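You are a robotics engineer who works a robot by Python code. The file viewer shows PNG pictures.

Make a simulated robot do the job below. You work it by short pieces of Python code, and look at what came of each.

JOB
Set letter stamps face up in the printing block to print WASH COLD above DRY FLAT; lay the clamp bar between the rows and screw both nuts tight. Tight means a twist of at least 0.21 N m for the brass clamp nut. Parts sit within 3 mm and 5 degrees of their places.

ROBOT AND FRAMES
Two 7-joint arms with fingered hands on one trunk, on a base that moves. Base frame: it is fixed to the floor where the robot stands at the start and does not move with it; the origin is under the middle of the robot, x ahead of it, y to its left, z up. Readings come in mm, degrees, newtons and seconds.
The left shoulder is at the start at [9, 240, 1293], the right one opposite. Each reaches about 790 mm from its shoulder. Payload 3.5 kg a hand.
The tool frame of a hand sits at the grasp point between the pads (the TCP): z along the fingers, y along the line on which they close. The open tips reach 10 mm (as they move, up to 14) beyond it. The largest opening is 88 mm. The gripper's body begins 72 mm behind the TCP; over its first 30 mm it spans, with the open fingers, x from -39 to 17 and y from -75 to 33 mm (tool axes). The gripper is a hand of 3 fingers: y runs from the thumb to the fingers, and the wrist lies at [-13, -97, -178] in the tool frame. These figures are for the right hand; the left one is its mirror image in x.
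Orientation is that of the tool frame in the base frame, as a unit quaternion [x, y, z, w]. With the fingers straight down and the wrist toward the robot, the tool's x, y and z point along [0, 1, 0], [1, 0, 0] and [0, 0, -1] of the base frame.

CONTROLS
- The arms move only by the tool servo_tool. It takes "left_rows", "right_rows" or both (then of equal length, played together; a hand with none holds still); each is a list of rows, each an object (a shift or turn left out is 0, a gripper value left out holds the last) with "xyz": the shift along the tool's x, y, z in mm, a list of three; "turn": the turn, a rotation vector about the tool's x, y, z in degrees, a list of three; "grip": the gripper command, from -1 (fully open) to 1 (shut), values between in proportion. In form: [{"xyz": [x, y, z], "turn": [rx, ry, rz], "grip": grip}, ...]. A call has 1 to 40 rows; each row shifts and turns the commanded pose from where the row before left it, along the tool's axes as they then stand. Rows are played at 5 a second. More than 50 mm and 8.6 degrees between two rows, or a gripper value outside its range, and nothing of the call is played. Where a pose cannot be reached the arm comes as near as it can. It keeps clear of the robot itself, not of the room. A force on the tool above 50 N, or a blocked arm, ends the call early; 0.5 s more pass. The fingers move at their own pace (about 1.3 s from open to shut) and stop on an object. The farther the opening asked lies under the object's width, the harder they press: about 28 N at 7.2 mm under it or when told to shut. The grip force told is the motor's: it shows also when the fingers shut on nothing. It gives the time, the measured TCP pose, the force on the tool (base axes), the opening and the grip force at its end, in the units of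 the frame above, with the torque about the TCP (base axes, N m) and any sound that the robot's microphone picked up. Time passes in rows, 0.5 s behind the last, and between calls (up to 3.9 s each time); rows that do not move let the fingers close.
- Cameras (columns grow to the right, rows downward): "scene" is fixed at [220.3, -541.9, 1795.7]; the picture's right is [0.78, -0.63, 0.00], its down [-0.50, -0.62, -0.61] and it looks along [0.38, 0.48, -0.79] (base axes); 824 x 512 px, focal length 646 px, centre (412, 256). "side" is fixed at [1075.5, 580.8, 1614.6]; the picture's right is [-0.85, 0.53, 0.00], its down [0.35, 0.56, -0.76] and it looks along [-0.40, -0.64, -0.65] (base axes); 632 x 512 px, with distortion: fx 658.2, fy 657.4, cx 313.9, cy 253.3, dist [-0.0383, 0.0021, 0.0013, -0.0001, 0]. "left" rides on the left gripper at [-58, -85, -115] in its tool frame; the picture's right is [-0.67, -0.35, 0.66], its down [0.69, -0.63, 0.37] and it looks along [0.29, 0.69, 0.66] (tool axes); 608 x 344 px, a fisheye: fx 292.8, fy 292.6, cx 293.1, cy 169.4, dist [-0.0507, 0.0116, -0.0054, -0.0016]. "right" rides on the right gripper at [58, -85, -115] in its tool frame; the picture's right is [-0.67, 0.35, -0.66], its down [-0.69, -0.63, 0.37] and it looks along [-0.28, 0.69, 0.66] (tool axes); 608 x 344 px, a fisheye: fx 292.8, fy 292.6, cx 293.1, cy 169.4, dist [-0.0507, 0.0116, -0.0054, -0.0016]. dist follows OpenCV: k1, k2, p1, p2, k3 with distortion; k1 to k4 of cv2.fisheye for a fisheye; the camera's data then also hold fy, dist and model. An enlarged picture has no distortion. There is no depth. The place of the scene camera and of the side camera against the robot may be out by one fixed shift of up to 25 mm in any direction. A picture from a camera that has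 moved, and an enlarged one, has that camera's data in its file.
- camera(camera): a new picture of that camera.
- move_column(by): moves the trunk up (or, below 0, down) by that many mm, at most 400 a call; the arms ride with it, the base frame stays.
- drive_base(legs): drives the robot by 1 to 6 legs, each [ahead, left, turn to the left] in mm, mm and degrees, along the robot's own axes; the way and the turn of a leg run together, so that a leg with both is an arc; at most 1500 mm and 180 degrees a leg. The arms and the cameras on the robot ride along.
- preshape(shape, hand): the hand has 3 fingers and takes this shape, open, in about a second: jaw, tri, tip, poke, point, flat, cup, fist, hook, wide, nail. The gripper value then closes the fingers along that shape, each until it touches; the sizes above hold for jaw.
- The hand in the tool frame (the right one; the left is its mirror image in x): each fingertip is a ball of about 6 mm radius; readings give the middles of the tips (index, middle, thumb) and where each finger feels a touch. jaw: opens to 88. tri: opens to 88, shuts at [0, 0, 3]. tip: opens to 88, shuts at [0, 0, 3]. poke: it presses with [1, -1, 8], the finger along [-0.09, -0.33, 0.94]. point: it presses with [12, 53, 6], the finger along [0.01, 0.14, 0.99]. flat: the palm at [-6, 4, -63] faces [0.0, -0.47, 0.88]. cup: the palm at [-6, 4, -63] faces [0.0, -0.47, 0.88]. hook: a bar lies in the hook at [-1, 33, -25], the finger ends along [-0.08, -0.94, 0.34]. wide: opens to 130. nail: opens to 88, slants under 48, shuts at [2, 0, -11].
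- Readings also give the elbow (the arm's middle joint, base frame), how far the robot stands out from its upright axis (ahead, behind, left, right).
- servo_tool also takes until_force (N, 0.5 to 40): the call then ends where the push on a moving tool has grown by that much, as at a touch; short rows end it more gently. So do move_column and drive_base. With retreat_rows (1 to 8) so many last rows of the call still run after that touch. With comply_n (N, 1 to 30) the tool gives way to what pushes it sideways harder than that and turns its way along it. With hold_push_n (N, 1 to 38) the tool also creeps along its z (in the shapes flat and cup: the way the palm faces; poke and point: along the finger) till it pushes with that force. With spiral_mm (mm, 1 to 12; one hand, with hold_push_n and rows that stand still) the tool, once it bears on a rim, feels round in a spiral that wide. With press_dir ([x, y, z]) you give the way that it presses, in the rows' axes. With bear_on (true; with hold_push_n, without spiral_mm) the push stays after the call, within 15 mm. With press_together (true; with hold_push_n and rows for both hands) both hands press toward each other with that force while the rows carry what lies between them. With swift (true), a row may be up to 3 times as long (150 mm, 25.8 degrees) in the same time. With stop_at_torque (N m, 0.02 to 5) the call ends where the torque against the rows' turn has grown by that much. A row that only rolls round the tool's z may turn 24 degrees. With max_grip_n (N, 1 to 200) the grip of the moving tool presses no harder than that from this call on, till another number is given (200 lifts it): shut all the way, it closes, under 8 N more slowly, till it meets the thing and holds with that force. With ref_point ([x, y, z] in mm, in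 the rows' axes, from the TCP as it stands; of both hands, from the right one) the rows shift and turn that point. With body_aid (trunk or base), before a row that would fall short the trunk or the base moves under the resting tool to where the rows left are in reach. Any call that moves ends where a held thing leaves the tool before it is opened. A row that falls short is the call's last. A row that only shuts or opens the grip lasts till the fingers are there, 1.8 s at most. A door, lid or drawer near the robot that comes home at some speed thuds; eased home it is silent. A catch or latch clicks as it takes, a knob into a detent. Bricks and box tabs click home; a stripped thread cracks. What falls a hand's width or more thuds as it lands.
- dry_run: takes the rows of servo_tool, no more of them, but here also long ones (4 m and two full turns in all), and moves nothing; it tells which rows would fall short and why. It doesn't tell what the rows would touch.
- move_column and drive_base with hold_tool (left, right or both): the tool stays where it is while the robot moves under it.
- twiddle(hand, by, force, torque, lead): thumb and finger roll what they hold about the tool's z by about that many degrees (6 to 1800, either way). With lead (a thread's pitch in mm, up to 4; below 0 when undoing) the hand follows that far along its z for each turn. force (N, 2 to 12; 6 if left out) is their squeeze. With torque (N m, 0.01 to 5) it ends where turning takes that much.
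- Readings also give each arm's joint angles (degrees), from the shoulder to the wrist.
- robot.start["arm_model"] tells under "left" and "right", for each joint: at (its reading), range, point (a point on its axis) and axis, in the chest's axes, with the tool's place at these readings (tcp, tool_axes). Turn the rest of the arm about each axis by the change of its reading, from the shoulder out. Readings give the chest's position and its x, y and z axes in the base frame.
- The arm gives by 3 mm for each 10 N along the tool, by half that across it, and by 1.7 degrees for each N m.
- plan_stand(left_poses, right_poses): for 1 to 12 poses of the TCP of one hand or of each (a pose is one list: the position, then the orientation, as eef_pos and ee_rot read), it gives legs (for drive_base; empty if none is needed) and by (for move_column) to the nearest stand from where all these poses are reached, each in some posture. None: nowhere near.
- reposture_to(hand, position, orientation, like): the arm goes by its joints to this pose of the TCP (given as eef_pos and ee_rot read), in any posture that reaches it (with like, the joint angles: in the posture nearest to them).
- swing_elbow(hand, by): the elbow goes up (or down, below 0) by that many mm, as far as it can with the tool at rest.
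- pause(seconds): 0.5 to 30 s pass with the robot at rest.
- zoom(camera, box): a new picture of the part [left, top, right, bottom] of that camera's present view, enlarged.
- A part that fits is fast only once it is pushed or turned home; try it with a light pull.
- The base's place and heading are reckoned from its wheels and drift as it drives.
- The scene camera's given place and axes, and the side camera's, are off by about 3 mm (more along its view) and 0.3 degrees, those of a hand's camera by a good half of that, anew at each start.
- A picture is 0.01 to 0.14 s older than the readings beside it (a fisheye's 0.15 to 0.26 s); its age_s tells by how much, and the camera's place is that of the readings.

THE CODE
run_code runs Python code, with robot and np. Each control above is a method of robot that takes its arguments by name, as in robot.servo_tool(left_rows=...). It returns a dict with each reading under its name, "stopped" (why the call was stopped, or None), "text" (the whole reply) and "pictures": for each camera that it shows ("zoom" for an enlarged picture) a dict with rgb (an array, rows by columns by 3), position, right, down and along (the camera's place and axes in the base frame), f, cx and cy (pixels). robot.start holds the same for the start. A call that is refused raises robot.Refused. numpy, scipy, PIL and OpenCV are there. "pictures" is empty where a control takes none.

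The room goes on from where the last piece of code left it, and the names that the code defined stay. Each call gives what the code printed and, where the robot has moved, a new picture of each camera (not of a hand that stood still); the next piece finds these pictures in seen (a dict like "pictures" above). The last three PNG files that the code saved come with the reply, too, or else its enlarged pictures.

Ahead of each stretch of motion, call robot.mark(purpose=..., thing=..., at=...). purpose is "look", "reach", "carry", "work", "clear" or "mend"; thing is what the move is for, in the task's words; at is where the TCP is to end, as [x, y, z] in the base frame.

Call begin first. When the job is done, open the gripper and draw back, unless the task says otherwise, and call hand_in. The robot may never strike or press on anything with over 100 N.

Request:
begin()

```text
The code runs in /workdir/runs/start0.
clock: 0.0
left_eef_pos: [319.3, 440.3, 1114.2]
left_ee_rot: [0.708, 0.707, 0.0, 0.001]
left_wrist_force: [0.6, 0.0, 0.4]
left_torque: [0.0, 0.01, 0.03]
left_width: 87.4
left_gripper_force: 0.0
left_shape: jaw
left_fingertips: [[-4.8, 49.7, 1.8], [9.2, 49.7, 2.8], [1.2, -49.5, 1.2]]
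left_joint angles: [-22.6, 68.0, 34.6, 130.1, 94.9, -89.6, 47.3]
left_elbow: [-37.0, 521.9, 1202.0]
right_eef_pos: [376.4, -222.2, 1079.0]
right_ee_rot: [0.707, 0.708, -0.001, 0.001]
right_wrist_force: [-0.5, -0.9, -0.1]
right_torque: [-0.04, -0.02, -0.01]
right_width: 87.7
right_gripper_force: 0.0
right_shape: jaw
right_fingertips: [[5.2, 49.3, 1.9], [-9.1, 50.1, 3.7], [-0.3, -49.6, 0.8]]
right_joint angles: [19.0, -8.6, 8.6, 139.6, 63.9, -162.2, 62.3]
right_elbow: [133.5, -190.7, 1012.3]
trunk travel left (down, up): [-366.0, 89.0]
robot x, y, heading: [-3.7, -3.6, 0.0]
stands out: [440.0, 230.0, 594.0, 304.0]
chest position: [-22.8, 2.4, 1291.7]
chest axes: [[0.9997, 0.0, -0.0232], [0.0, 1.0, -0.0013], [0.0232, 0.0013, 0.9997]]
at 0 s; pictures: scene, right, left, side
```

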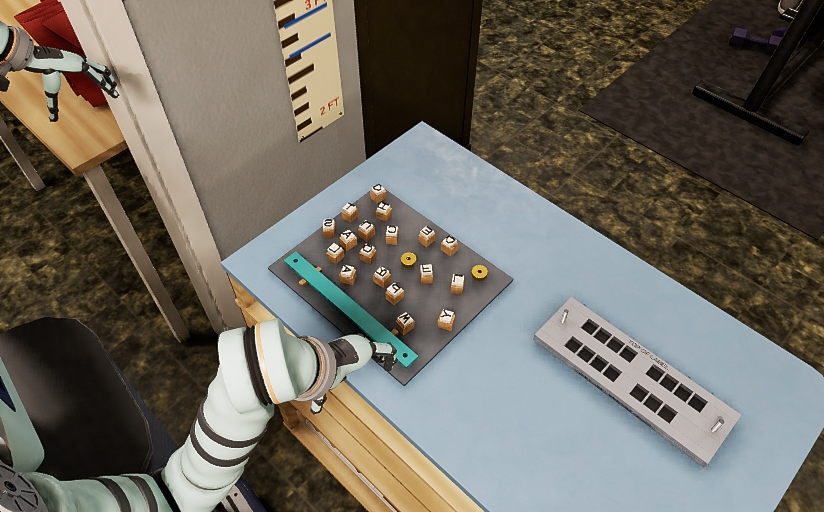

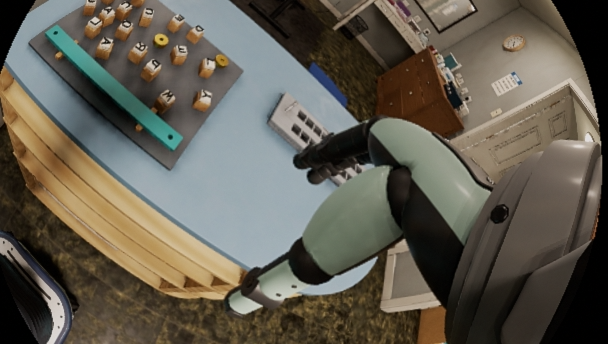

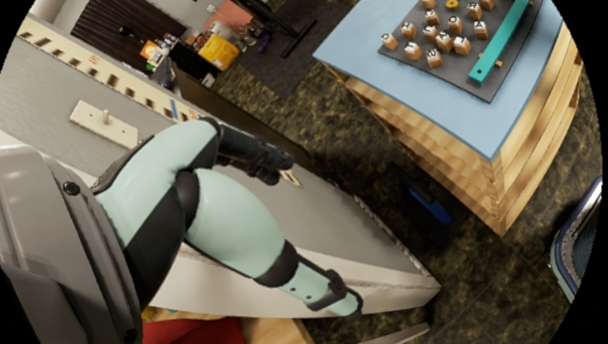

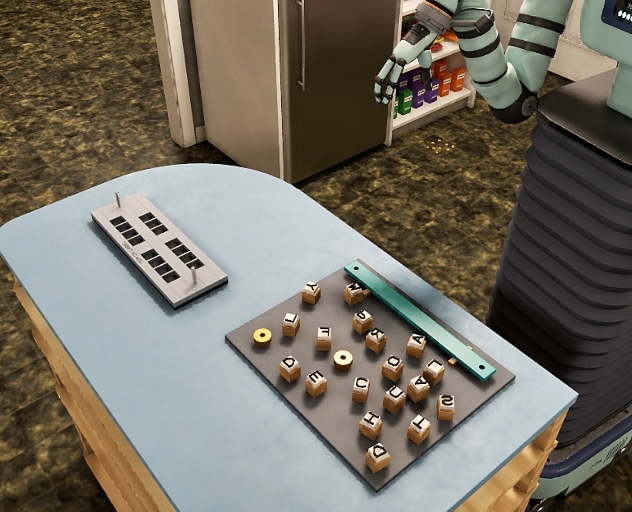

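```python
import numpy as np, cv2, json
from PIL import Image
print(robot.start.keys())
for k,v in robot.start['pictures'].items():
    print(k,{a:(b if a!='rgb' else b.shape) for a,b in v.items()})
print(robot.start['arm_model'])
r=robot.zoom(camera='scene',box=[260,170,520,390])
z=r['pictures']['zoom']; print({a:(b if a!='rgb' else b.shape) for a,b in z.items()})
Image.fromarray(z['rgb']).save('a.png')
r=robot.zoom(camera='scene',box=[520,285,760,475])
Image.fromarray(r['pictures']['zoom']['rgb']).save('b.png')
r=robot.zoom(camera='side',box=[220,250,520,500])
Image.fromarray(r['pictures']['zoom']['rgb']).save('c.png')
```

```text
dict_keys(['stopped', 'text', 'clock', 'left_eef_pos', 'left_ee_rot', 'left_wrist_force', 'left_torque', 'left_width', 'left_gripper_force', 'left_shape', 'left_fingertips', 'left_joint angles', 'left_elbow', 'right_eef_pos', 'right_ee_rot', 'right_wrist_force', 'right_torque', 'right_width', 'right_gripper_force', 'right_shape', 'right_fingertips', 'right_joint angles', 'right_elbow', 'trunk travel left (down, up)', 'robot x, y, heading', 'stands out', 'chest position', 'chest axes', 'pictures', 'arm_model'])
scene {'position': array([ 220.3, -541.9, 1795.7]), 'right': array([ 0.778 , -0.6283,  0.    ]), 'down': array([-0.4975, -0.616 , -0.6107]), 'along': array([ 0.3837,  0.4751, -0.7918]), 'f': 646.4, 'cx': 412.0, 'cy': 256.0, 'age_s': 0.047, 'rgb': (512, 824, 3)}
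right {'position': array([ 291.8, -161.8, 1193.7]), 'right': array([ 0.3495, -0.6686,  0.6564]), 'down': array([-0.6296, -0.6864, -0.3639]), 'along': array([ 0.6939, -0.286 , -0.6608]), 'f': 292.8, 'cx': 293.1, 'cy': 169.4, 'fy': 292.6, 'dist': array([-0.0507,  0.0116, -0.0054, -0.0016]), 'model': 'fisheye', 'age_s': 0.256, 'rgb': (344, 608, 3)}
left {'position': array([ 236.3,  381. , 1230.1]), 'right': array([-0.3492, -0.6704, -0.6547]), 'down': array([-0.6295,  0.6854, -0.366 ]), 'along': array([ 0.6941,  0.2844, -0.6613]), 'f': 292.8, 'cx': 293.1, 'cy': 169.4, 'fy': 292.6, 'dist': array([-0.0507,  0.0116, -0.0054, -0.0016]), 'model': 'fisheye', 'age_s': 0.182, 'rgb': (344, 608, 3)}
side {'position': array([1075.5,  580.8, 1614.6]), 'right': array([-0.8494,  0.5278,  0.    ]), 'down': array([ 0.3456,  0.5562, -0.7558]), 'along': array([-0.3989, -0.6419, -0.6548]), 'f': 658.2, 'cx': 313.9, 'cy': 253.3, 'fy': 657.4, 'dist': array([-0.0383,  0.0021,  0.0013, -0.0001,  0.    ]), 'model': 'radial', 'age_s': 0.033, 'rgb': (512, 632, 3)}
{'left': {'at': [-22.55, 67.98, 34.65, 130.08, 94.91, -89.64, 47.32], 'range': [[-66.0, 170.0], [-23.0, 147.0], [-147.0, 147.0], [2.0, 144.0], [-164.0, 164.0], [-164.0, 164.0], [-172.0, 172.0]], 'point': [[39.0, 171.3, 1.4], [31.4, 238.2, 2.9], [9.5, 320.7, -26.7], [-14.7, 522.4, -90.1], [76.5, 516.8, -60.8], [244.9, 449.5, 9.1], [279.0, 449.5, -34.0]], 'axis': [[0.0002, -0.955, -0.2968], [0.9238, 0.1139, -0.3656], [0.2422, -0.9132, 0.3276], [0.2812, -0.2571, -0.9246], [-0.8665, 0.3461, -0.3598], [-0.8101, -0.5863, -0.0032], [-0.6201, -0.0005, 0.7845]], 'slides': [False, False, False, False, False, False, False], 'tcp': [345.8, 437.0, -166.5], 'tool_axes': [[0.0009, 1.0, 0.0014], [0.9997, -0.0009, 0.0231], [0.0231, 0.0014, -0.9997]]}, 'right':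 {'at': [18.96, -8.64, 8.61, 139.56, 63.87, -162.17, 62.26], 'range': [[-66.0, 170.0], [-23.0, 147.0], [-147.0, 147.0], [2.0, 144.0], [-164.0, 164.0], [-164.0, 164.0], [-172.0, 172.0]], 'point': [[39.1, -174.7, 0.9], [45.5, -241.8, 1.9], [72.0, -226.8, -83.2], [161.4, -193.3, -273.3], [224.2, -206.0, -201.9], [301.4, -237.2, -26.3], [335.5, -237.1, -69.4]], 'axis': [[-0.0002, -0.9557, 0.2943], [-0.9455, -0.0957, -0.3112], [0.2932, 0.166, -0.9416], [-0.0014, -0.9847, -0.174], [0.3971, -0.1602, 0.9037], [0.9116, -0.403, 0.0815], [0.6195, 0.0014, -0.785]], 'slides': [False, False, False, False, False, False, False], 'tcp': [402.3, -224.2, -201.9], 'tool_axes': [[-0.0002, 1.0, 0.0016], [0.9998, 0.0001, 0.0223], [0.0223, 0.0016, -0.9998]]}}
{'position': array([ 220.3, -541.9, 1795.7]), 'right': array([ 0.778 , -0.6283,  0.    ]), 'down': array([-0.4975, -0.616 , -0.6107]), 'along': array([ 0.3837,  0.4751, -0.7918]), 'f': 1504.4, 'cx': 463.2, 'cy': 200.1, 'age_s': 0.047, 'rgb': (512, 824, 3)}
at 0 s; pictures: a.png, b.png, c.png
```

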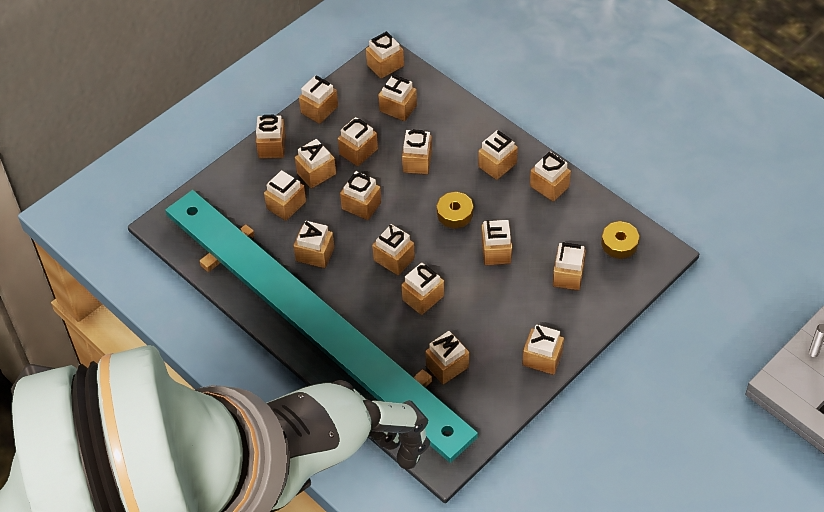

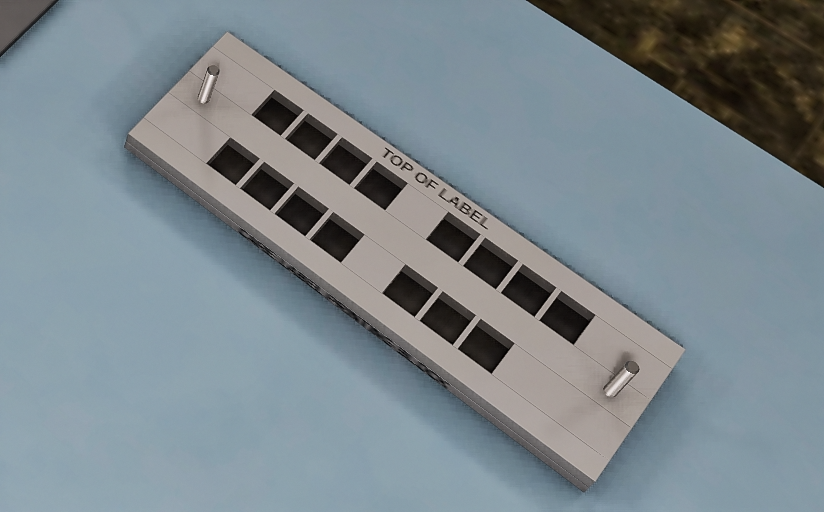

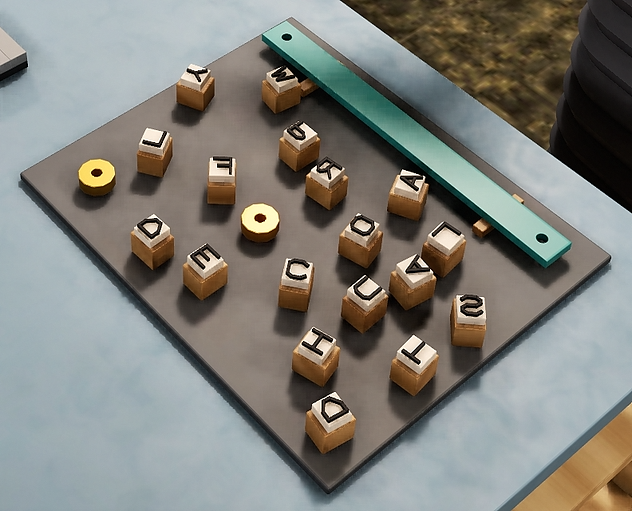

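```python
def zoom(cam,box,name=None):
    r=robot.zoom(camera=cam,box=box)
    z=r['pictures']['zoom']
    if name: Image.fromarray(z['rgb']).save(name)
    return z
Z={}
Z['s1']=zoom('scene',[305,178,435,272],'a.png')
Z['s2']=zoom('scene',[385,215,515,300],'b.png')
Z['s3']=zoom('scene',[330,255,470,345],'c.png')
for k,z in Z.items(): print(k,z['f'],z['cx'],z['cy'],z['rgb'].shape)
```

```text
s1 3520.9 640.8 424.9 (512, 824, 3)
s2 3893.7 183.1 247.0 (512, 824, 3)
s3 3677.3 480.3 5.7 (512, 824, 3)
at 0 s; pictures: a.png, b.png, c.png
```

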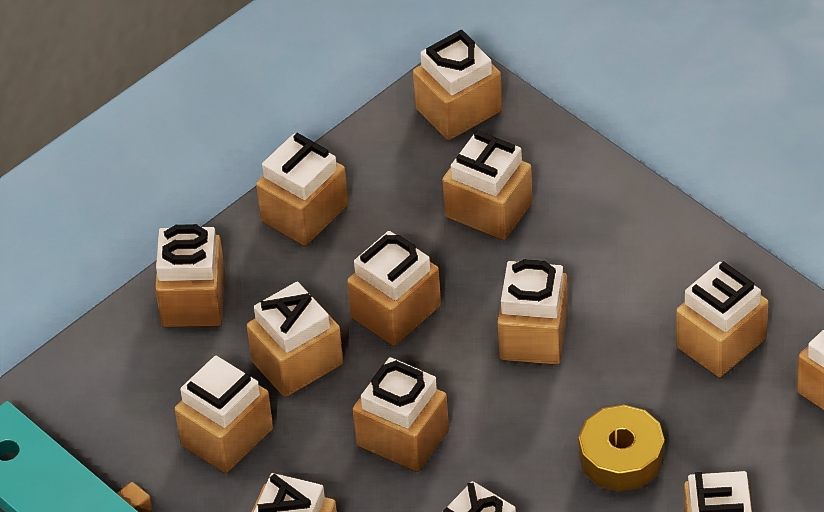

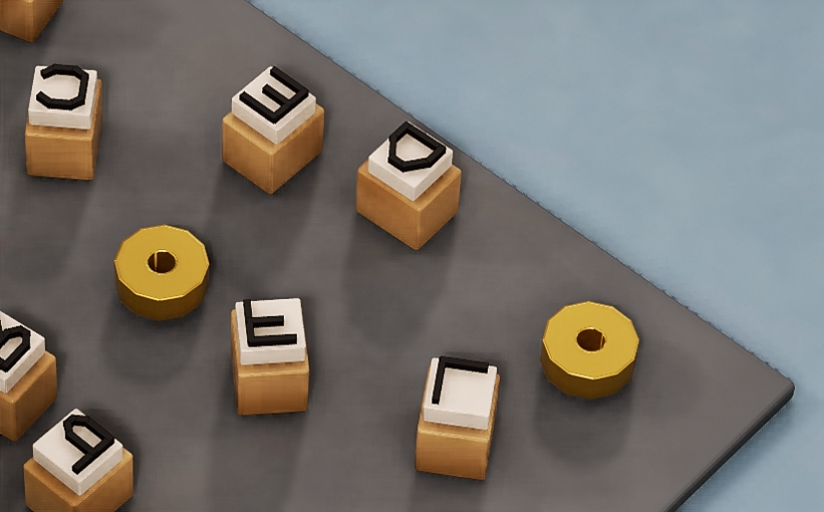

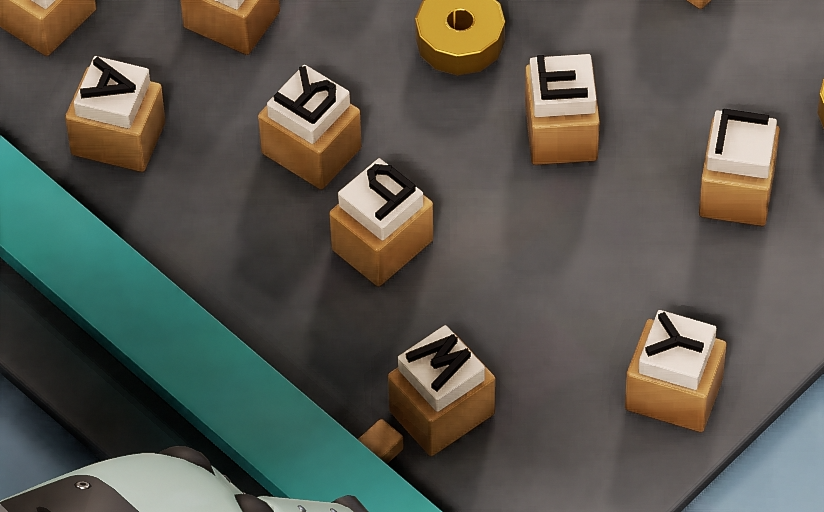

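```python
Z['d1']=zoom('side',[345,365,475,480],'a.png')
Z['d2']=zoom('side',[245,275,395,405],'b.png')
Z['d3']=zoom('side',[80,180,240,315],'c.png')
for k,z in Z.items(): print(k,z['f'],z['cx'],z['cy'],z['rgb'].shape)
```

```text
s1 3520.9 640.8 424.9 (512, 824, 3)
s2 3893.7 183.1 247.0 (512, 824, 3)
s3 3677.3 480.3 5.7 (512, 824, 3)
d1 2890.8 -108.4 -491.7 (511, 632, 3)
d2 2577.0 291.9 -85.2 (511, 632, 3)
d3 2473.9 896.8 277.8 (511, 632, 3)
at 0 s; pictures: a.png, b.png, c.png
```

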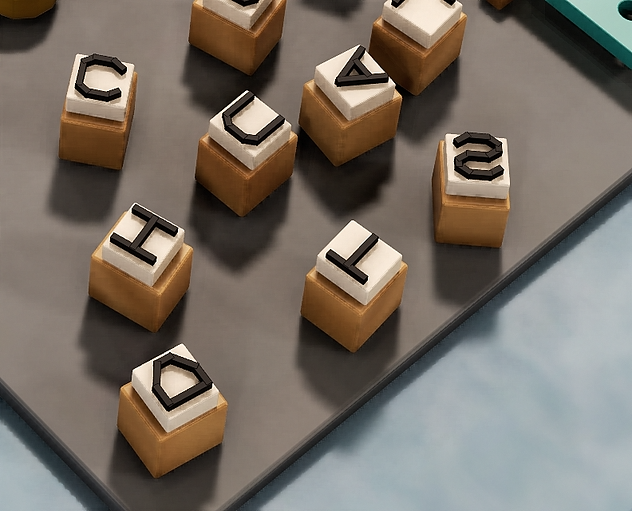

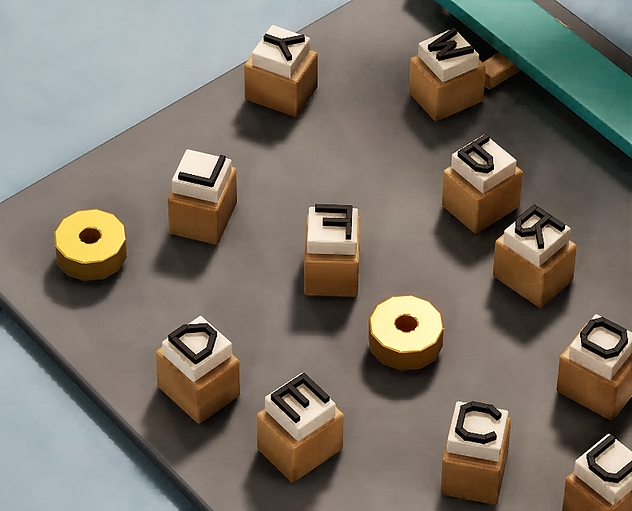

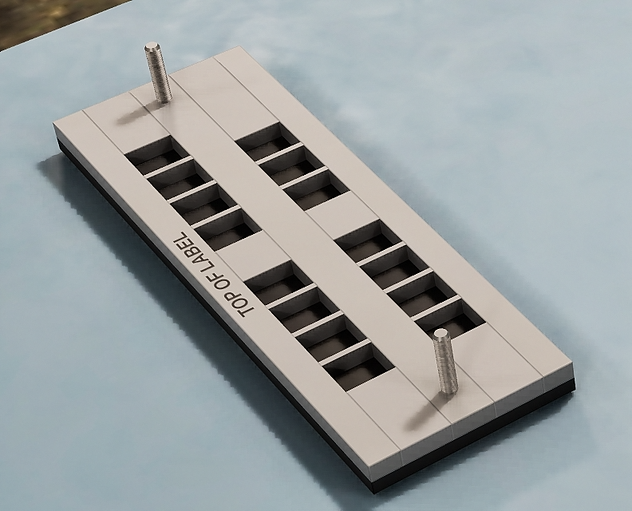

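```python
def ray(c,u,v):
    m=c.get('model')
    if m=='fisheye':
        K=np.array([[c['f'],0,c['cx']],[0,c['fy'],c['cy']],[0,0,1]])
        x,y=cv2.fisheye.undistortPoints(np.array([[[u,v]]],float),K,np.array(c['dist']))[0,0]
    elif m=='radial':
        K=np.array([[c['f'],0,c['cx']],[0,c['fy'],c['cy']],[0,0,1]])
        x,y=cv2.undistortPoints(np.array([[[u,v]]],float),K,np.array(c['dist']))[0,0]
    else:
        x=(u-c['cx'])/c['f']; y=(v-c['cy'])/c.get('fy',c['f'])
    d=x*np.array(c['right'])+y*np.array(c['down'])+np.array(c['along'])
    return np.array(c['position'],float),d/np.linalg.norm(d)
def proj(c,P):
    P=np.asarray(P,float); sh=P.shape[:-1]
    q=(P.reshape(-1,3)-c['position'])@np.array([c['right'],c['down'],c['along']]).T
    m=c.get('model'); fy=c.get('fy',c['f'])
    if m=='fisheye':
        r=np.hypot(q[:,0],q[:,1]); th=np.arctan2(r,q[:,2]); k=c['dist']
        td=th*(1+k[0]*th**2+k[1]*th**4+k[2]*th**6+k[3]*th**8)
        x=q[:,0]/np.maximum(r,1e-9)*td; y=q[:,1]/np.maximum(r,1e-9)*td
    else:
        x=q[:,0]/q[:,2]; y=q[:,1]/q[:,2]
        if m=='radial':
            k1,k2,p1,p2,k3=c['dist']; r2=x*x+y*y; s=1+k1*r2+k2*r2**2+k3*r2**3
            x,y=x*s+2*p1*x*y+p2*(r2+2*x*x), y*s+p1*(r2+2*y*y)+2*p2*x*y
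    return np.stack([c['f']*x+c['cx'],fy*y+c['cy']],-1).reshape(*sh,2)
def tri(*obs):
    A=np.zeros((3,3));b=np.zeros(3);R=[]
    for c,u,v in obs:
        o,d=ray(c,u,v);M=np.eye(3)-np.outer(d,d);A+=M;b+=M@o;R.append((o,M))
    P=np.linalg.solve(A,b)
    return P,[round(float(np.linalg.norm(M@(P-o))),2) for o,M in R]
def onz(c,u,v,z):
    o,d=ray(c,u,v); return o+d*(z-o[2])/d[2]
np.set_printoptions(precision=2,suppress=True,linewidth=160)
Z['sb']=zoom('scene',[520,285,760,475])
print('nut1',tri((Z['s2'],161.5,261),(Z['d2'],406,323)))
print('nut2',tri((Z['s2'],591,339),(Z['d2'],90,235)))
print('postL top',tri((Z['sb'],213,70),(Z['d3'],442,333)))
print('postR top',tri((Z['sb'],631,367),(Z['d3'],152,45)))
print('blk far-left',tri((Z['sb'],229,32),(Z['d3'],371,467)))
print('blk near-left',tri((Z['sb'],127,135),(Z['d3'],573,363)))
print('blk far-right',tri((Z['sb'],685,348),(Z['d3'],53,123)))
print('blk near-right',tri((Z['sb'],595,481),(Z['d3'],239,46)))
print('F white',tri((Z['s2'],302,298),(Z['d2'],308,245)),tri((Z['s2'],305,347),(Z['d2'],309,204)))
print('L white',tri((Z['s2'],490,416),(Z['d2'],186,150)),tri((Z['s2'],424,411),(Z['d2'],231,156)))
```

```text
nut1 (array([684.12,  40.23, 823.58]), [1.88, 1.88])
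nut2 (array([768.52, -66.81, 823.62]), [1.68, 1.68])
postL top (array([ 808.89, -238.6 ,  855.77]), [1.6, 1.6])
postR top (array([ 845.91, -525.9 ,  855.84]), [2.0, 2.0])
blk far-left (array([ 861.13, -212.39,  819.84]), [0.44, 0.44])
blk near-left (array([ 751.83, -226.15,  818.94]), [1.92, 1.92])
blk far-right (array([ 903.78, -537.94,  820.34]), [1.14, 1.14])
blk near-right (array([ 795.01, -552.81,  819.91]), [1.59, 1.59])
F white (array([702.07,  -5.58, 836.69]), [1.21, 1.21]) (array([690.35, -22.06, 838.82]), [1.97, 1.97])
L white (array([717.43, -75.84, 837.72]), [1.65, 1.65]) (array([703.24, -62.42, 838.17]), [1.98, 1.98])
at 0 s; pictures: 011_zoom.png
```

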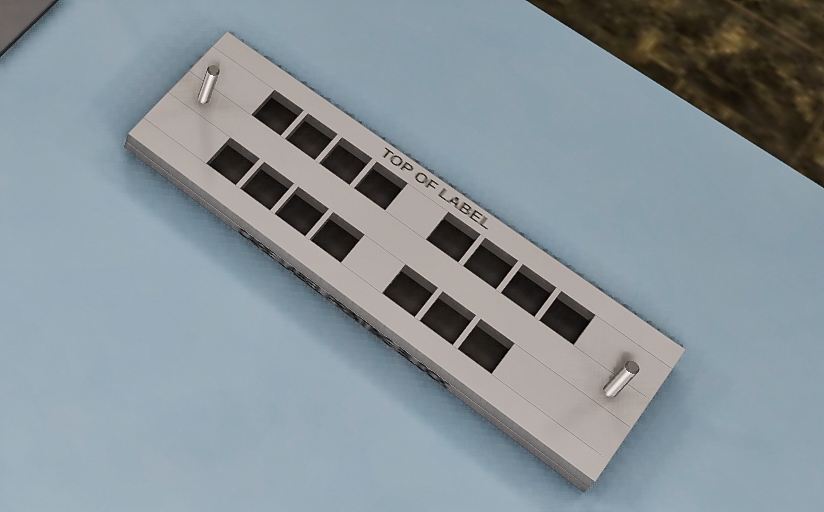

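```python
S0=robot.start['pictures']
Z['h1']=zoom('scene',[290,320,430,420],'a.png')
Z['h2']=zoom('side',[355,0,480,115],'b.png')
Z['h3']=zoom('scene',[0,20,160,140],'c.png')
for nm,(u,v) in dict(nl=(222,262),fl=(422,121),nr=(485,512),fr=(812,362)).items():
    print(nm,onz(S0['scene'],u,v,805))
for nm,(u,v) in dict(nl=(579,396),n2=(290,183),r1=(180,163),r2=(20,215),f=(0,260)).items():
    print(nm,onz(S0['side'],u,v,805))
print('floor pts',[onz(S0['scene'],u,v,0) for u,v in [(213,330),(245,325),(180,340),(470,150),(40,187)]])
print('left cam floor',[onz(S0['left'],u,v,0) for u,v in [(440,287),(420,303),(360,205),(505,235)]])
```

```text
nl [407.14 270.65 805.  ]
fl [965.48 344.06 805.  ]
nr [ 483.42 -388.37  805.  ]
fr [1090.61 -558.24  805.  ]
nl [415.75 278.45 805.  ]
n2 [ 504.13 -435.76  805.  ]
r1 [ 673.71 -633.93  805.  ]
r2 [1026.38 -629.51  805.  ]
f [1091.56 -507.37  805.  ]
floor pts [array([402.08, 704.27,  -0.  ]), array([491.85, 655.95,   0.  ]), array([302.37, 737.23,   0.  ]), array([1609.52,  807.47,    0.  ]), array([ 193.29, 1688.33,   -0.  ])]
left cam floor [array([417.51, 592.38,   0.  ]), array([414.18, 700.68,   0.  ]), array([998.98, 685.12,   0.  ]), array([396.42, 249.72,   0.  ])]
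at 0 s; pictures: a.png, b.png, c.png
```

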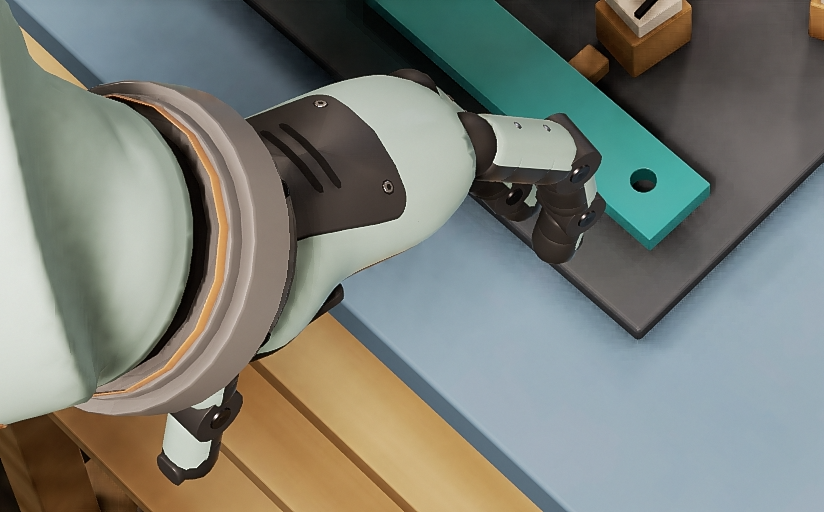

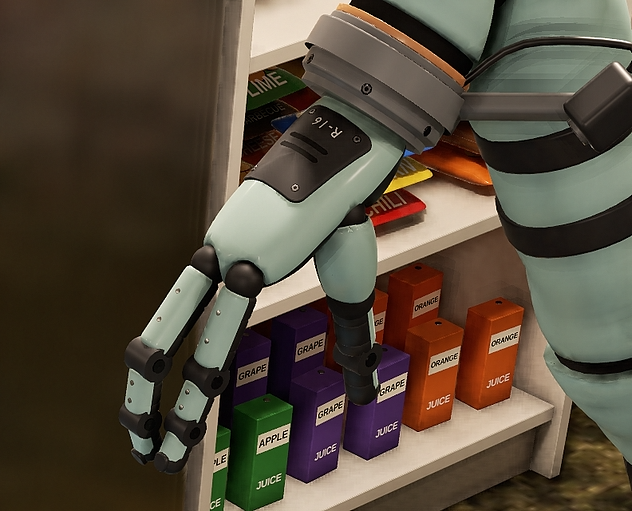

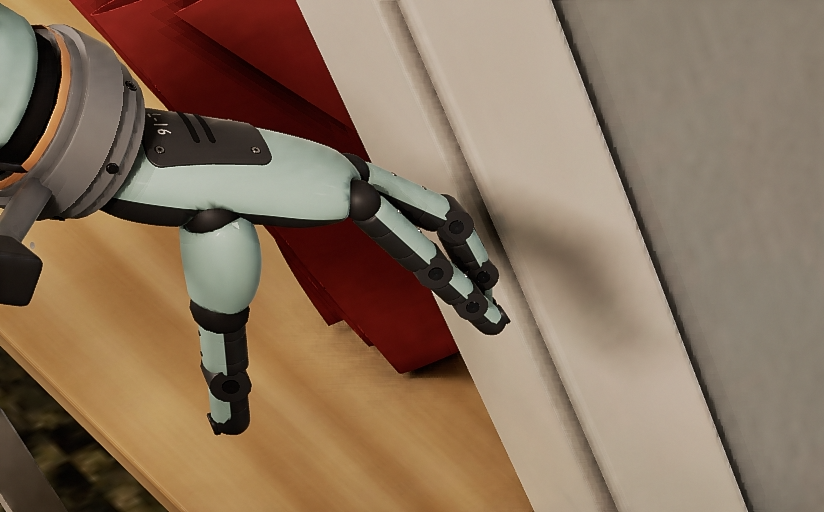

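```python
def rectify(c,x0,x1,y0,y1,z,s=3.0):
    # top-down, image up = +x, image left = +y
    H=int((x1-x0)*s);W=int((y1-y0)*s)
    X=x1-(np.arange(H)+0.5)/s; Y=y1-(np.arange(W)+0.5)/s
    P=np.stack([np.repeat(X[:,None],W,1),np.repeat(Y[None],H,0),np.full((H,W),z)],-1)
    uv=proj(c,P).astype(np.float32)
    im=cv2.remap(c['rgb'],uv[...,0],uv[...,1],cv2.INTER_LINEAR)
    h,w=c['rgb'].shape[:2]
    m=(uv[...,0]>=0)&(uv[...,0]<=w-1)&(uv[...,1]>=0)&(uv[...,1]<=h-1)
    return im,m
def tiles(cam,box,bw,bh):
    out=[]
    nx=int(np.ceil((box[2]-box[0])/(bw*0.85)));ny=int(np.ceil((box[3]-box[1])/(bh*0.85)))
    for l in np.linspace(box[0],box[2]-bw,nx):
        for t in np.linspace(box[1],box[3]-bh,ny):
            out.append(zoom(cam,[int(l),int(t),int(l+bw),int(t+bh)]))
    return out
def mosaic(T,*a,**k):
    out=None
    for c in T:
        im,m=rectify(c,*a,**k)
        if out is None: out=np.zeros_like(im)
        out[m]=im[m]
    return out
TS=tiles('scene',[262,175,520,392],137,85)
TD=tiles('side',[220,252,520,497],105,85)
print(len(TS),len(TD))
a=mosaic(TS,480,820,-130,230,840,s=3); b=mosaic(TD,480,820,-130,230,840,s=3)
Image.fromarray(a).save('a.png');Image.fromarray(b).save('b.png')
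```

```text
12 16
at 0 s; pictures: a.png, b.png
```

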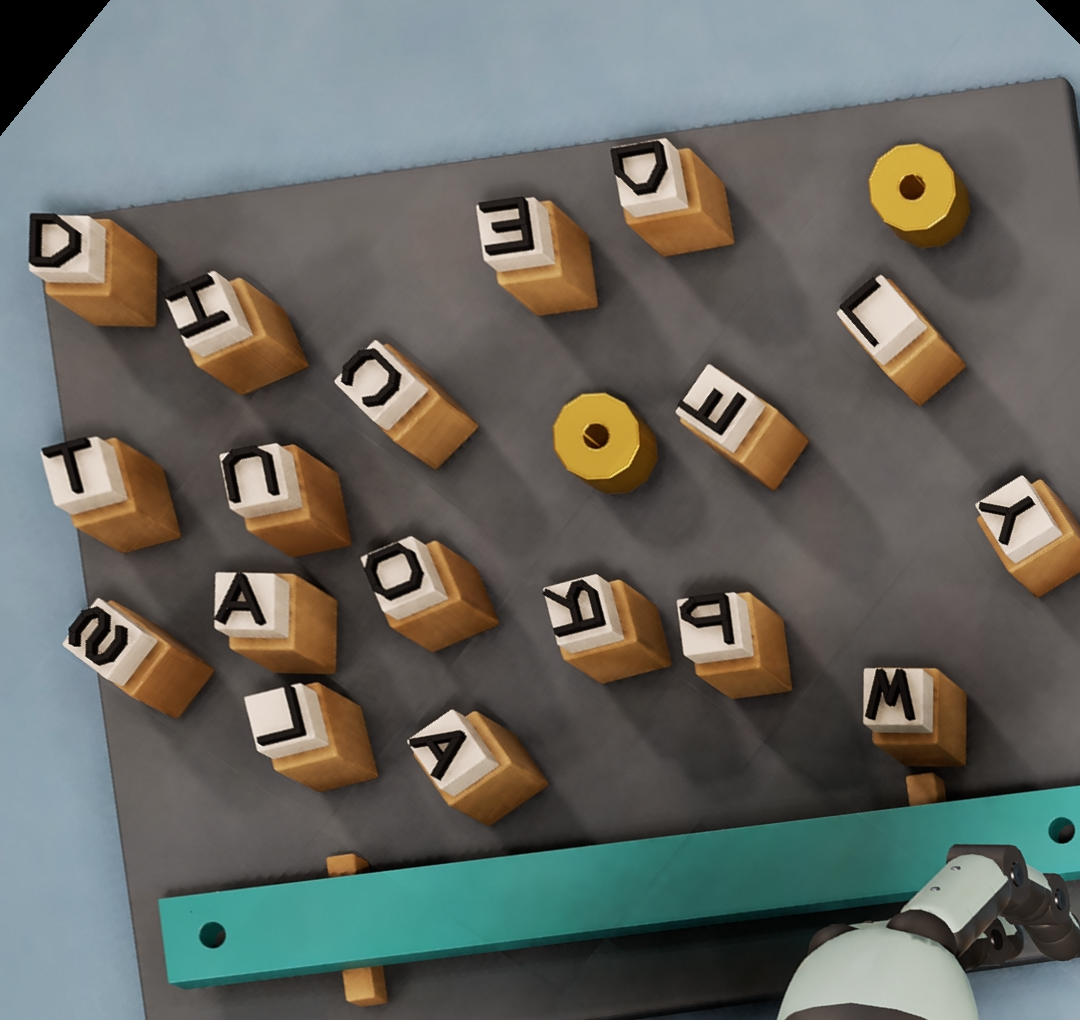

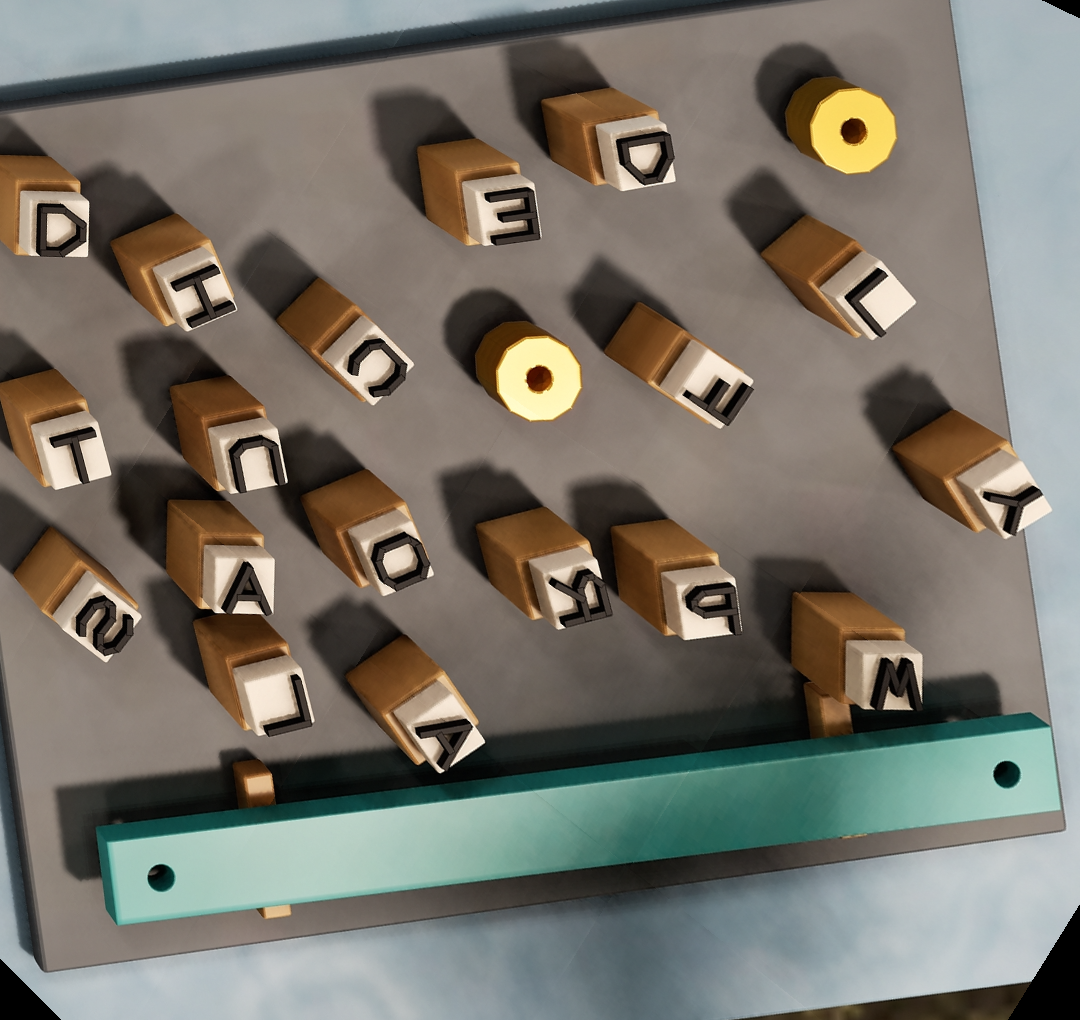

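```python
from scipy.spatial.transform import Rotation as Rot
from scipy.optimize import least_squares
from scipy.ndimage import map_coordinates, gaussian_filter
def stitch(T,k=6):
    c0=T[0]; f=T[0]['f']
    # common pinhole picture with focal f
    x0=min(-c['cx']/c['f'] for c in T); x1=max((c['rgb'].shape[1]-c['cx'])/c['f'] for c in T)
    y0=min(-c['cy']/c['f'] for c in T); y1=max((c['rgb'].shape[0]-c['cy'])/c['f'] for c in T)
    W=int((x1-x0)*f);H=int((y1-y0)*f)
    out=np.zeros((H,W,3),np.uint8)
    for c in T:
        s=c['f']/f
        M=np.array([[s,0,c['cx']+x0*f*s],[0,s,c['cy']+y0*f*s]])
        im=cv2.warpAffine(c['rgb'],M,(W,H),flags=cv2.INTER_LINEAR|cv2.WARP_INVERSE_MAP)
        m=cv2.warpAffine(np.full(c['rgb'].shape[:2],255,np.uint8),M,(W,H),flags=cv2.INTER_LINEAR|cv2.WARP_INVERSE_MAP)>254
        out[m]=im[m]
    d={k_:c0[k_] for k_ in('position','right','down','along')}
    d.update(f=f,cx=-x0*f,cy=-y0*f,rgb=out)
    return d
print([ (round(c['f']),) for c in TS[:3]],[ (round(c['f']),) for c in TD[:3]], TS[0]['along'],TS[5]['along'])
CS=stitch(TS);CD=stitch(TD)
BS=stitch(tiles('scene',[525,290,750,472],137,85)); BD=stitch(tiles('side',[82,182,236,314],105,85))
print(CS['rgb'].shape,CD['rgb'].shape,BS['rgb'].shape,BD['rgb'].shape)
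a=rectify(BS,730,930,-570,-190,820,s=3)[0]; b=rectify(BD,730,930,-570,-190,820,s=3)[0]
Image.fromarray(np.vstack([a,b])).save('a.png')
Image.fromarray(BS['rgb']).save('b.png')
```

```text
[(3888,), (3888,), (3888,)] [(3948,), (3940,), (3925,)] [ 0.38  0.48 -0.79] [ 0.38  0.48 -0.79]
(1305, 1551, 3) (1483, 1817, 3) (1095, 1353, 3) (792, 925, 3)
at 0 s; pictures: a.png, b.png
```

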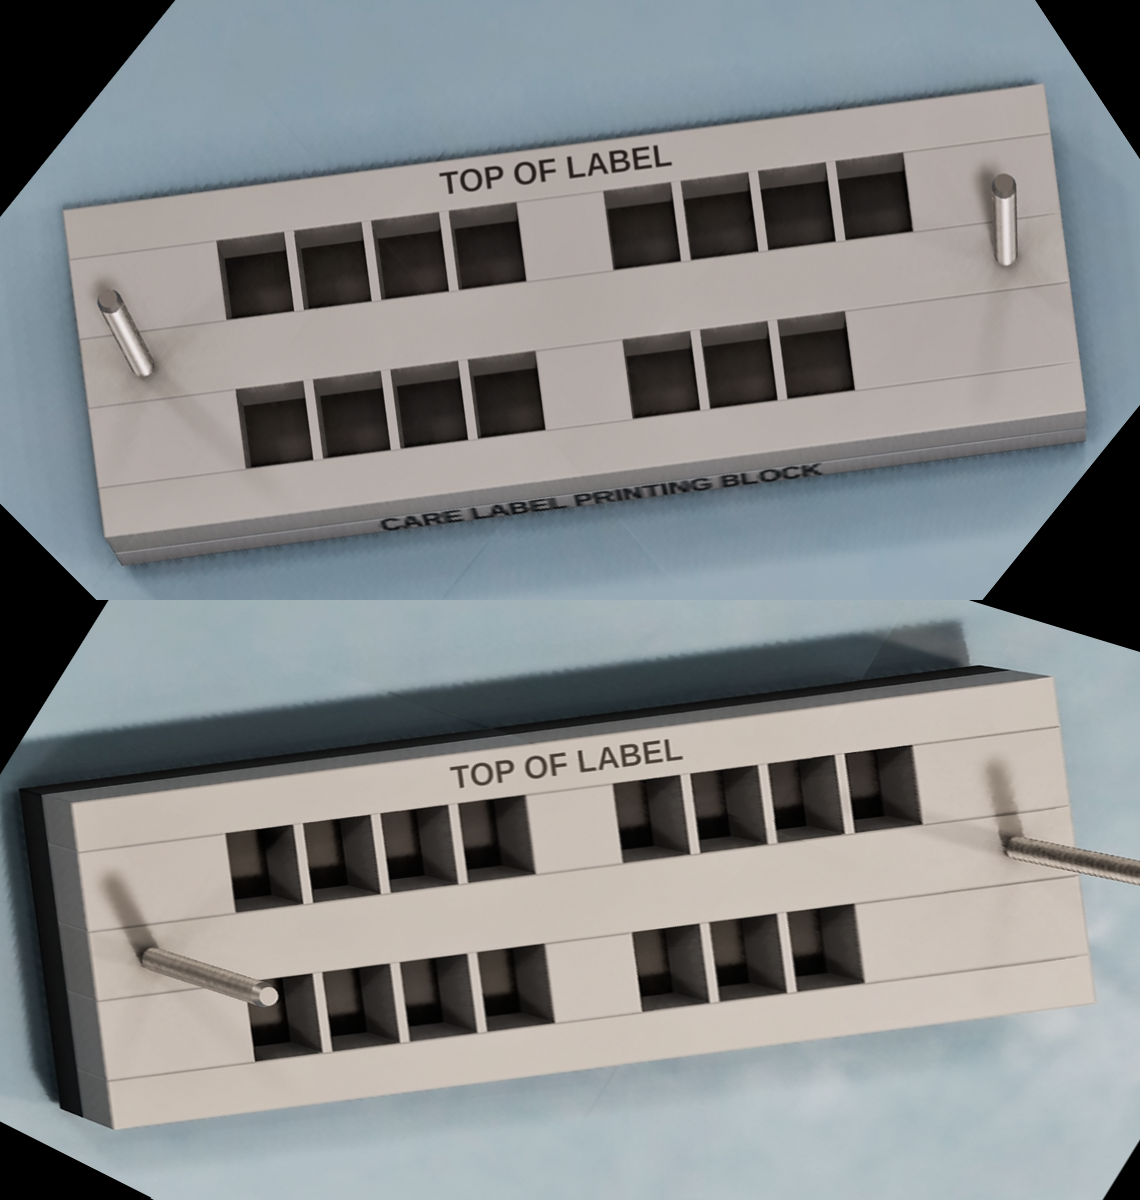

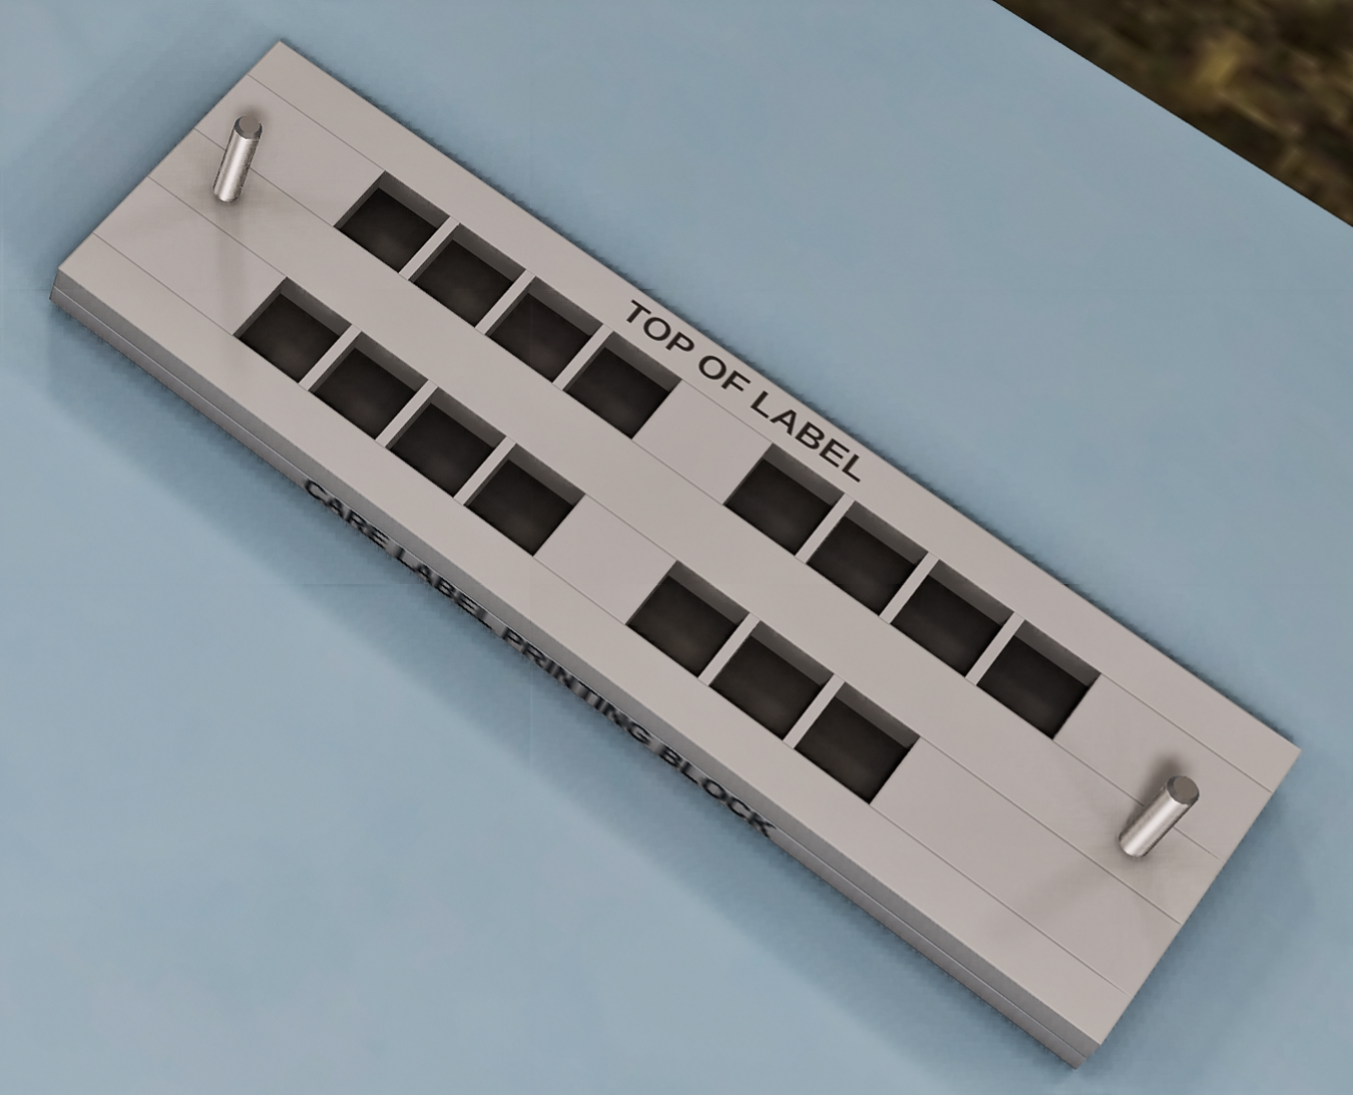

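```python
def prep(c,sig=1.0):
    im=c['rgb'].astype(np.float32)
    im=np.sqrt(im/255.)*255
    c['F']=cv2.GaussianBlur(im,(0,0),sig)
    return c
def cam_adj(c,dp,dr):
    R=Rot.from_rotvec(np.radians(dr)).as_matrix()
    d=dict(c); d['position']=np.array(c['position'])+dp
    for k in('right','down','along'): d[k]=R@np.array(c[k])
    return d
def Rz(a):
    a=np.radians(a);c,s=np.cos(a),np.sin(a);return np.array([[c,-s,0],[s,c,0],[0,0,1.]])
def edge_search(c,P,Q,rng):
    """P: points on edges, Q: a little further along the edge. returns target uv, normal, strength"""
    p=proj(c,P);q=proj(c,Q);t=q-p;t/=np.linalg.norm(t,axis=1,keepdims=True)+1e-9
    n=np.stack([-t[:,1],t[:,0]],1)
    s=np.arange(-rng-1,rng+1.01,0.5)
    acc=0
    for dt in(-2,0,2):
        xy=p[:,None]+n[:,None]*s[None,:,None]+t[:,None]*dt
        acc=acc+cv2.remap(c['F'],xy[...,0].astype(np.float32),xy[...,1].astype(np.float32),cv2.INTER_LINEAR)
    v=acc/3
    g=np.linalg.norm(v[:,2:]-v[:,:-2],axis=2); ss=s[1:-1]
    gw=g*np.exp(-0.5*(ss/(rng*0.8))**2)
    i=np.clip(gw.argmax(1),1,len(ss)-2);r=np.arange(len(P))
    a,b,d=g[r,i-1],g[r,i],g[r,i+1]
    off=np.clip(0.5*(a-d)/np.where(np.abs(a-2*b+d)>1e-6,a-2*b+d,-1e-6),-1,1)*0.5
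    h,w=c['rgb'].shape[:2]
    ok=(b>4)&(b>=a)&(b>=d)&(p[:,0]>rng+3)&(p[:,0]<w-rng-3)&(p[:,1]>rng+3)&(p[:,1]<h-rng-3)
    return p+n*(ss[i]+off)[:,None],n,ok
# unit-box edge samples: (sx,sy,sz) with sz in 0..1
def unit_edges(n=5,nv=3):
    E=[]
    ts=np.linspace(-0.75,0.75,n)
    for sz in(0,1):
        for s in(-1,1):
            for t in ts:
                E.append(((s,t,sz),(0,1,0),(s,0,0),(0,0,2*sz-1)))
                E.append(((t,s,sz),(1,0,0),(0,s,0),(0,0,2*sz-1)))
    for sx in(-1,1):
        for sy in(-1,1):
            for t in np.linspace(0.2,0.8,nv):
                E.append(((sx,sy,t),(0,0,1),(sx,0,0),(0,sy,0)))
    return [np.array([e[i] for e in E],float) for i in range(4)]
UE=unit_edges()
def box_pts(x,y,yaw,hx,hy,z0,z1):
    R=Rz(yaw);U=UE[0]
    P=np.stack([U[:,0]*hx,U[:,1]*hy,z0+U[:,2]*(z1-z0)],1)@R.T+[x,y,0]
    return P,UE[1]@R.T,UE[2]@R.T,UE[3]@R.T
def occluded(o,P,boxes,eps=0.3):
    m=np.zeros(len(P),bool)
    for (x,y,yaw,hx,hy,z0,z1) in boxes:
        R=Rz(yaw);c=np.array([x,y,(z0+z1)/2]);h=np.array([hx,hy,(z1-z0)/2])-eps
        p=(P-c)@R;d=(o-c)@R-p
        d=np.where(np.abs(d)<1e-9,1e-9,d)
        t1=(-h-p)/d;t2=(h-p)/d
        tn=np.minimum(t1,t2).max(1);tf=np.maximum(t1,t2).min(1)
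        m|=(tn<tf)&(tf>0)&(tn<1)
    return m
for c in(CS,CD,BS,BD): prep(c)
# first guesses from the top-down views (pad centre px in scene view, side view; letter yaw)
g0={'D1':((61,248),(58,228),180),'H':((203,309),(197,294),-64),'C':((372,379),(375,366),45),'T':((77,474),(75,455),10),
'U':((253,479),(252,461),188),'S':((102,637),(102,622),55),'A1':((245,601),(241,585),-2),'O':((396,574),(395,555),20),
'L1':((279,715),(278,699),10),'A2':((449,750),(445,732),-55),'R':((578,609),(575,592),-78),'P':((710,624),(705,607),5),
'W':((893,696),(891,681),180),'Y':((1014,516),(1011,497),120),'F':((714,404),(711,388),-123),'L2':((879,316),(876,299),-138),
'D2':((645,174),(642,157),98),'E':((511,230),(508,214),8)}
names=list(g0)
st0=np.array([[820-(a[1]+b[1])/6,230-(a[0]+b[0])/6,yw] for a,b,yw in g0.values()])
print(dict(zip(names,st0.round(1).tolist())))
```

```text
{'D1': [740.7, 210.2, 180.0], 'H': [719.5, 163.3, -64.0], 'C': [695.8, 105.5, 45.0], 'T': [665.2, 204.7, 10.0], 'U': [663.3, 145.8, 188.0], 'S': [610.2, 196.0, 55.0], 'A1': [622.3, 149.0, -2.0], 'O': [631.8, 98.2, 20.0], 'L1': [584.3, 137.2, 10.0], 'A2': [573.0, 81.0, -55.0], 'R': [619.8, 37.8, -78.0], 'P': [614.8, -5.8, 5.0], 'W': [590.5, -67.3, 180.0], 'Y': [651.2, -107.5, 120.0], 'F': [688.0, -7.5, -123.0], 'L2': [717.5, -62.5, -138.0], 'D2': [764.8, 15.5, 98.0], 'E': [746.0, 60.2, 8.0]}
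at 0 s; pictures: none, as the robot has not moved
```

```python
Z['r1']=zoom('right',[60,0,250,120],'a.png')
Z['r2']=zoom('right',[255,85,375,195],'b.png')
Z['l1']=zoom('left',[370,0,540,105],'c.png')
for k in('r1','r2','l1'): print({a:b for a,b in Z[k].items() if a!='rgb'})
```

```text
{'position': array([ 291.8, -161.8, 1193.7]), 'right': array([ 0.35, -0.67,  0.66]), 'down': array([-0.63, -0.69, -0.36]), 'along': array([ 0.69, -0.29, -0.66]), 'f': 500.3, 'cx': 682.9, 'cy': 595.2, 'age_s': 0.256}
{'position': array([ 291.8, -161.8, 1193.7]), 'right': array([ 0.35, -0.67,  0.66]), 'down': array([-0.63, -0.69, -0.36]), 'along': array([ 0.69, -0.29, -0.66]), 'f': 1400.7, 'cx': 189.6, 'cy': 456.0, 'age_s': 0.256}
{'position': array([ 236.3,  381. , 1230.1]), 'right': array([-0.35, -0.67, -0.65]), 'down': array([-0.63,  0.69, -0.37]), 'along': array([ 0.69,  0.28, -0.66]), 'f': 476.2, 'cx': -131.2, 'cy': 612.4, 'age_s': 0.182}
at 0 s; pictures: a.png, b.png, c.png
```

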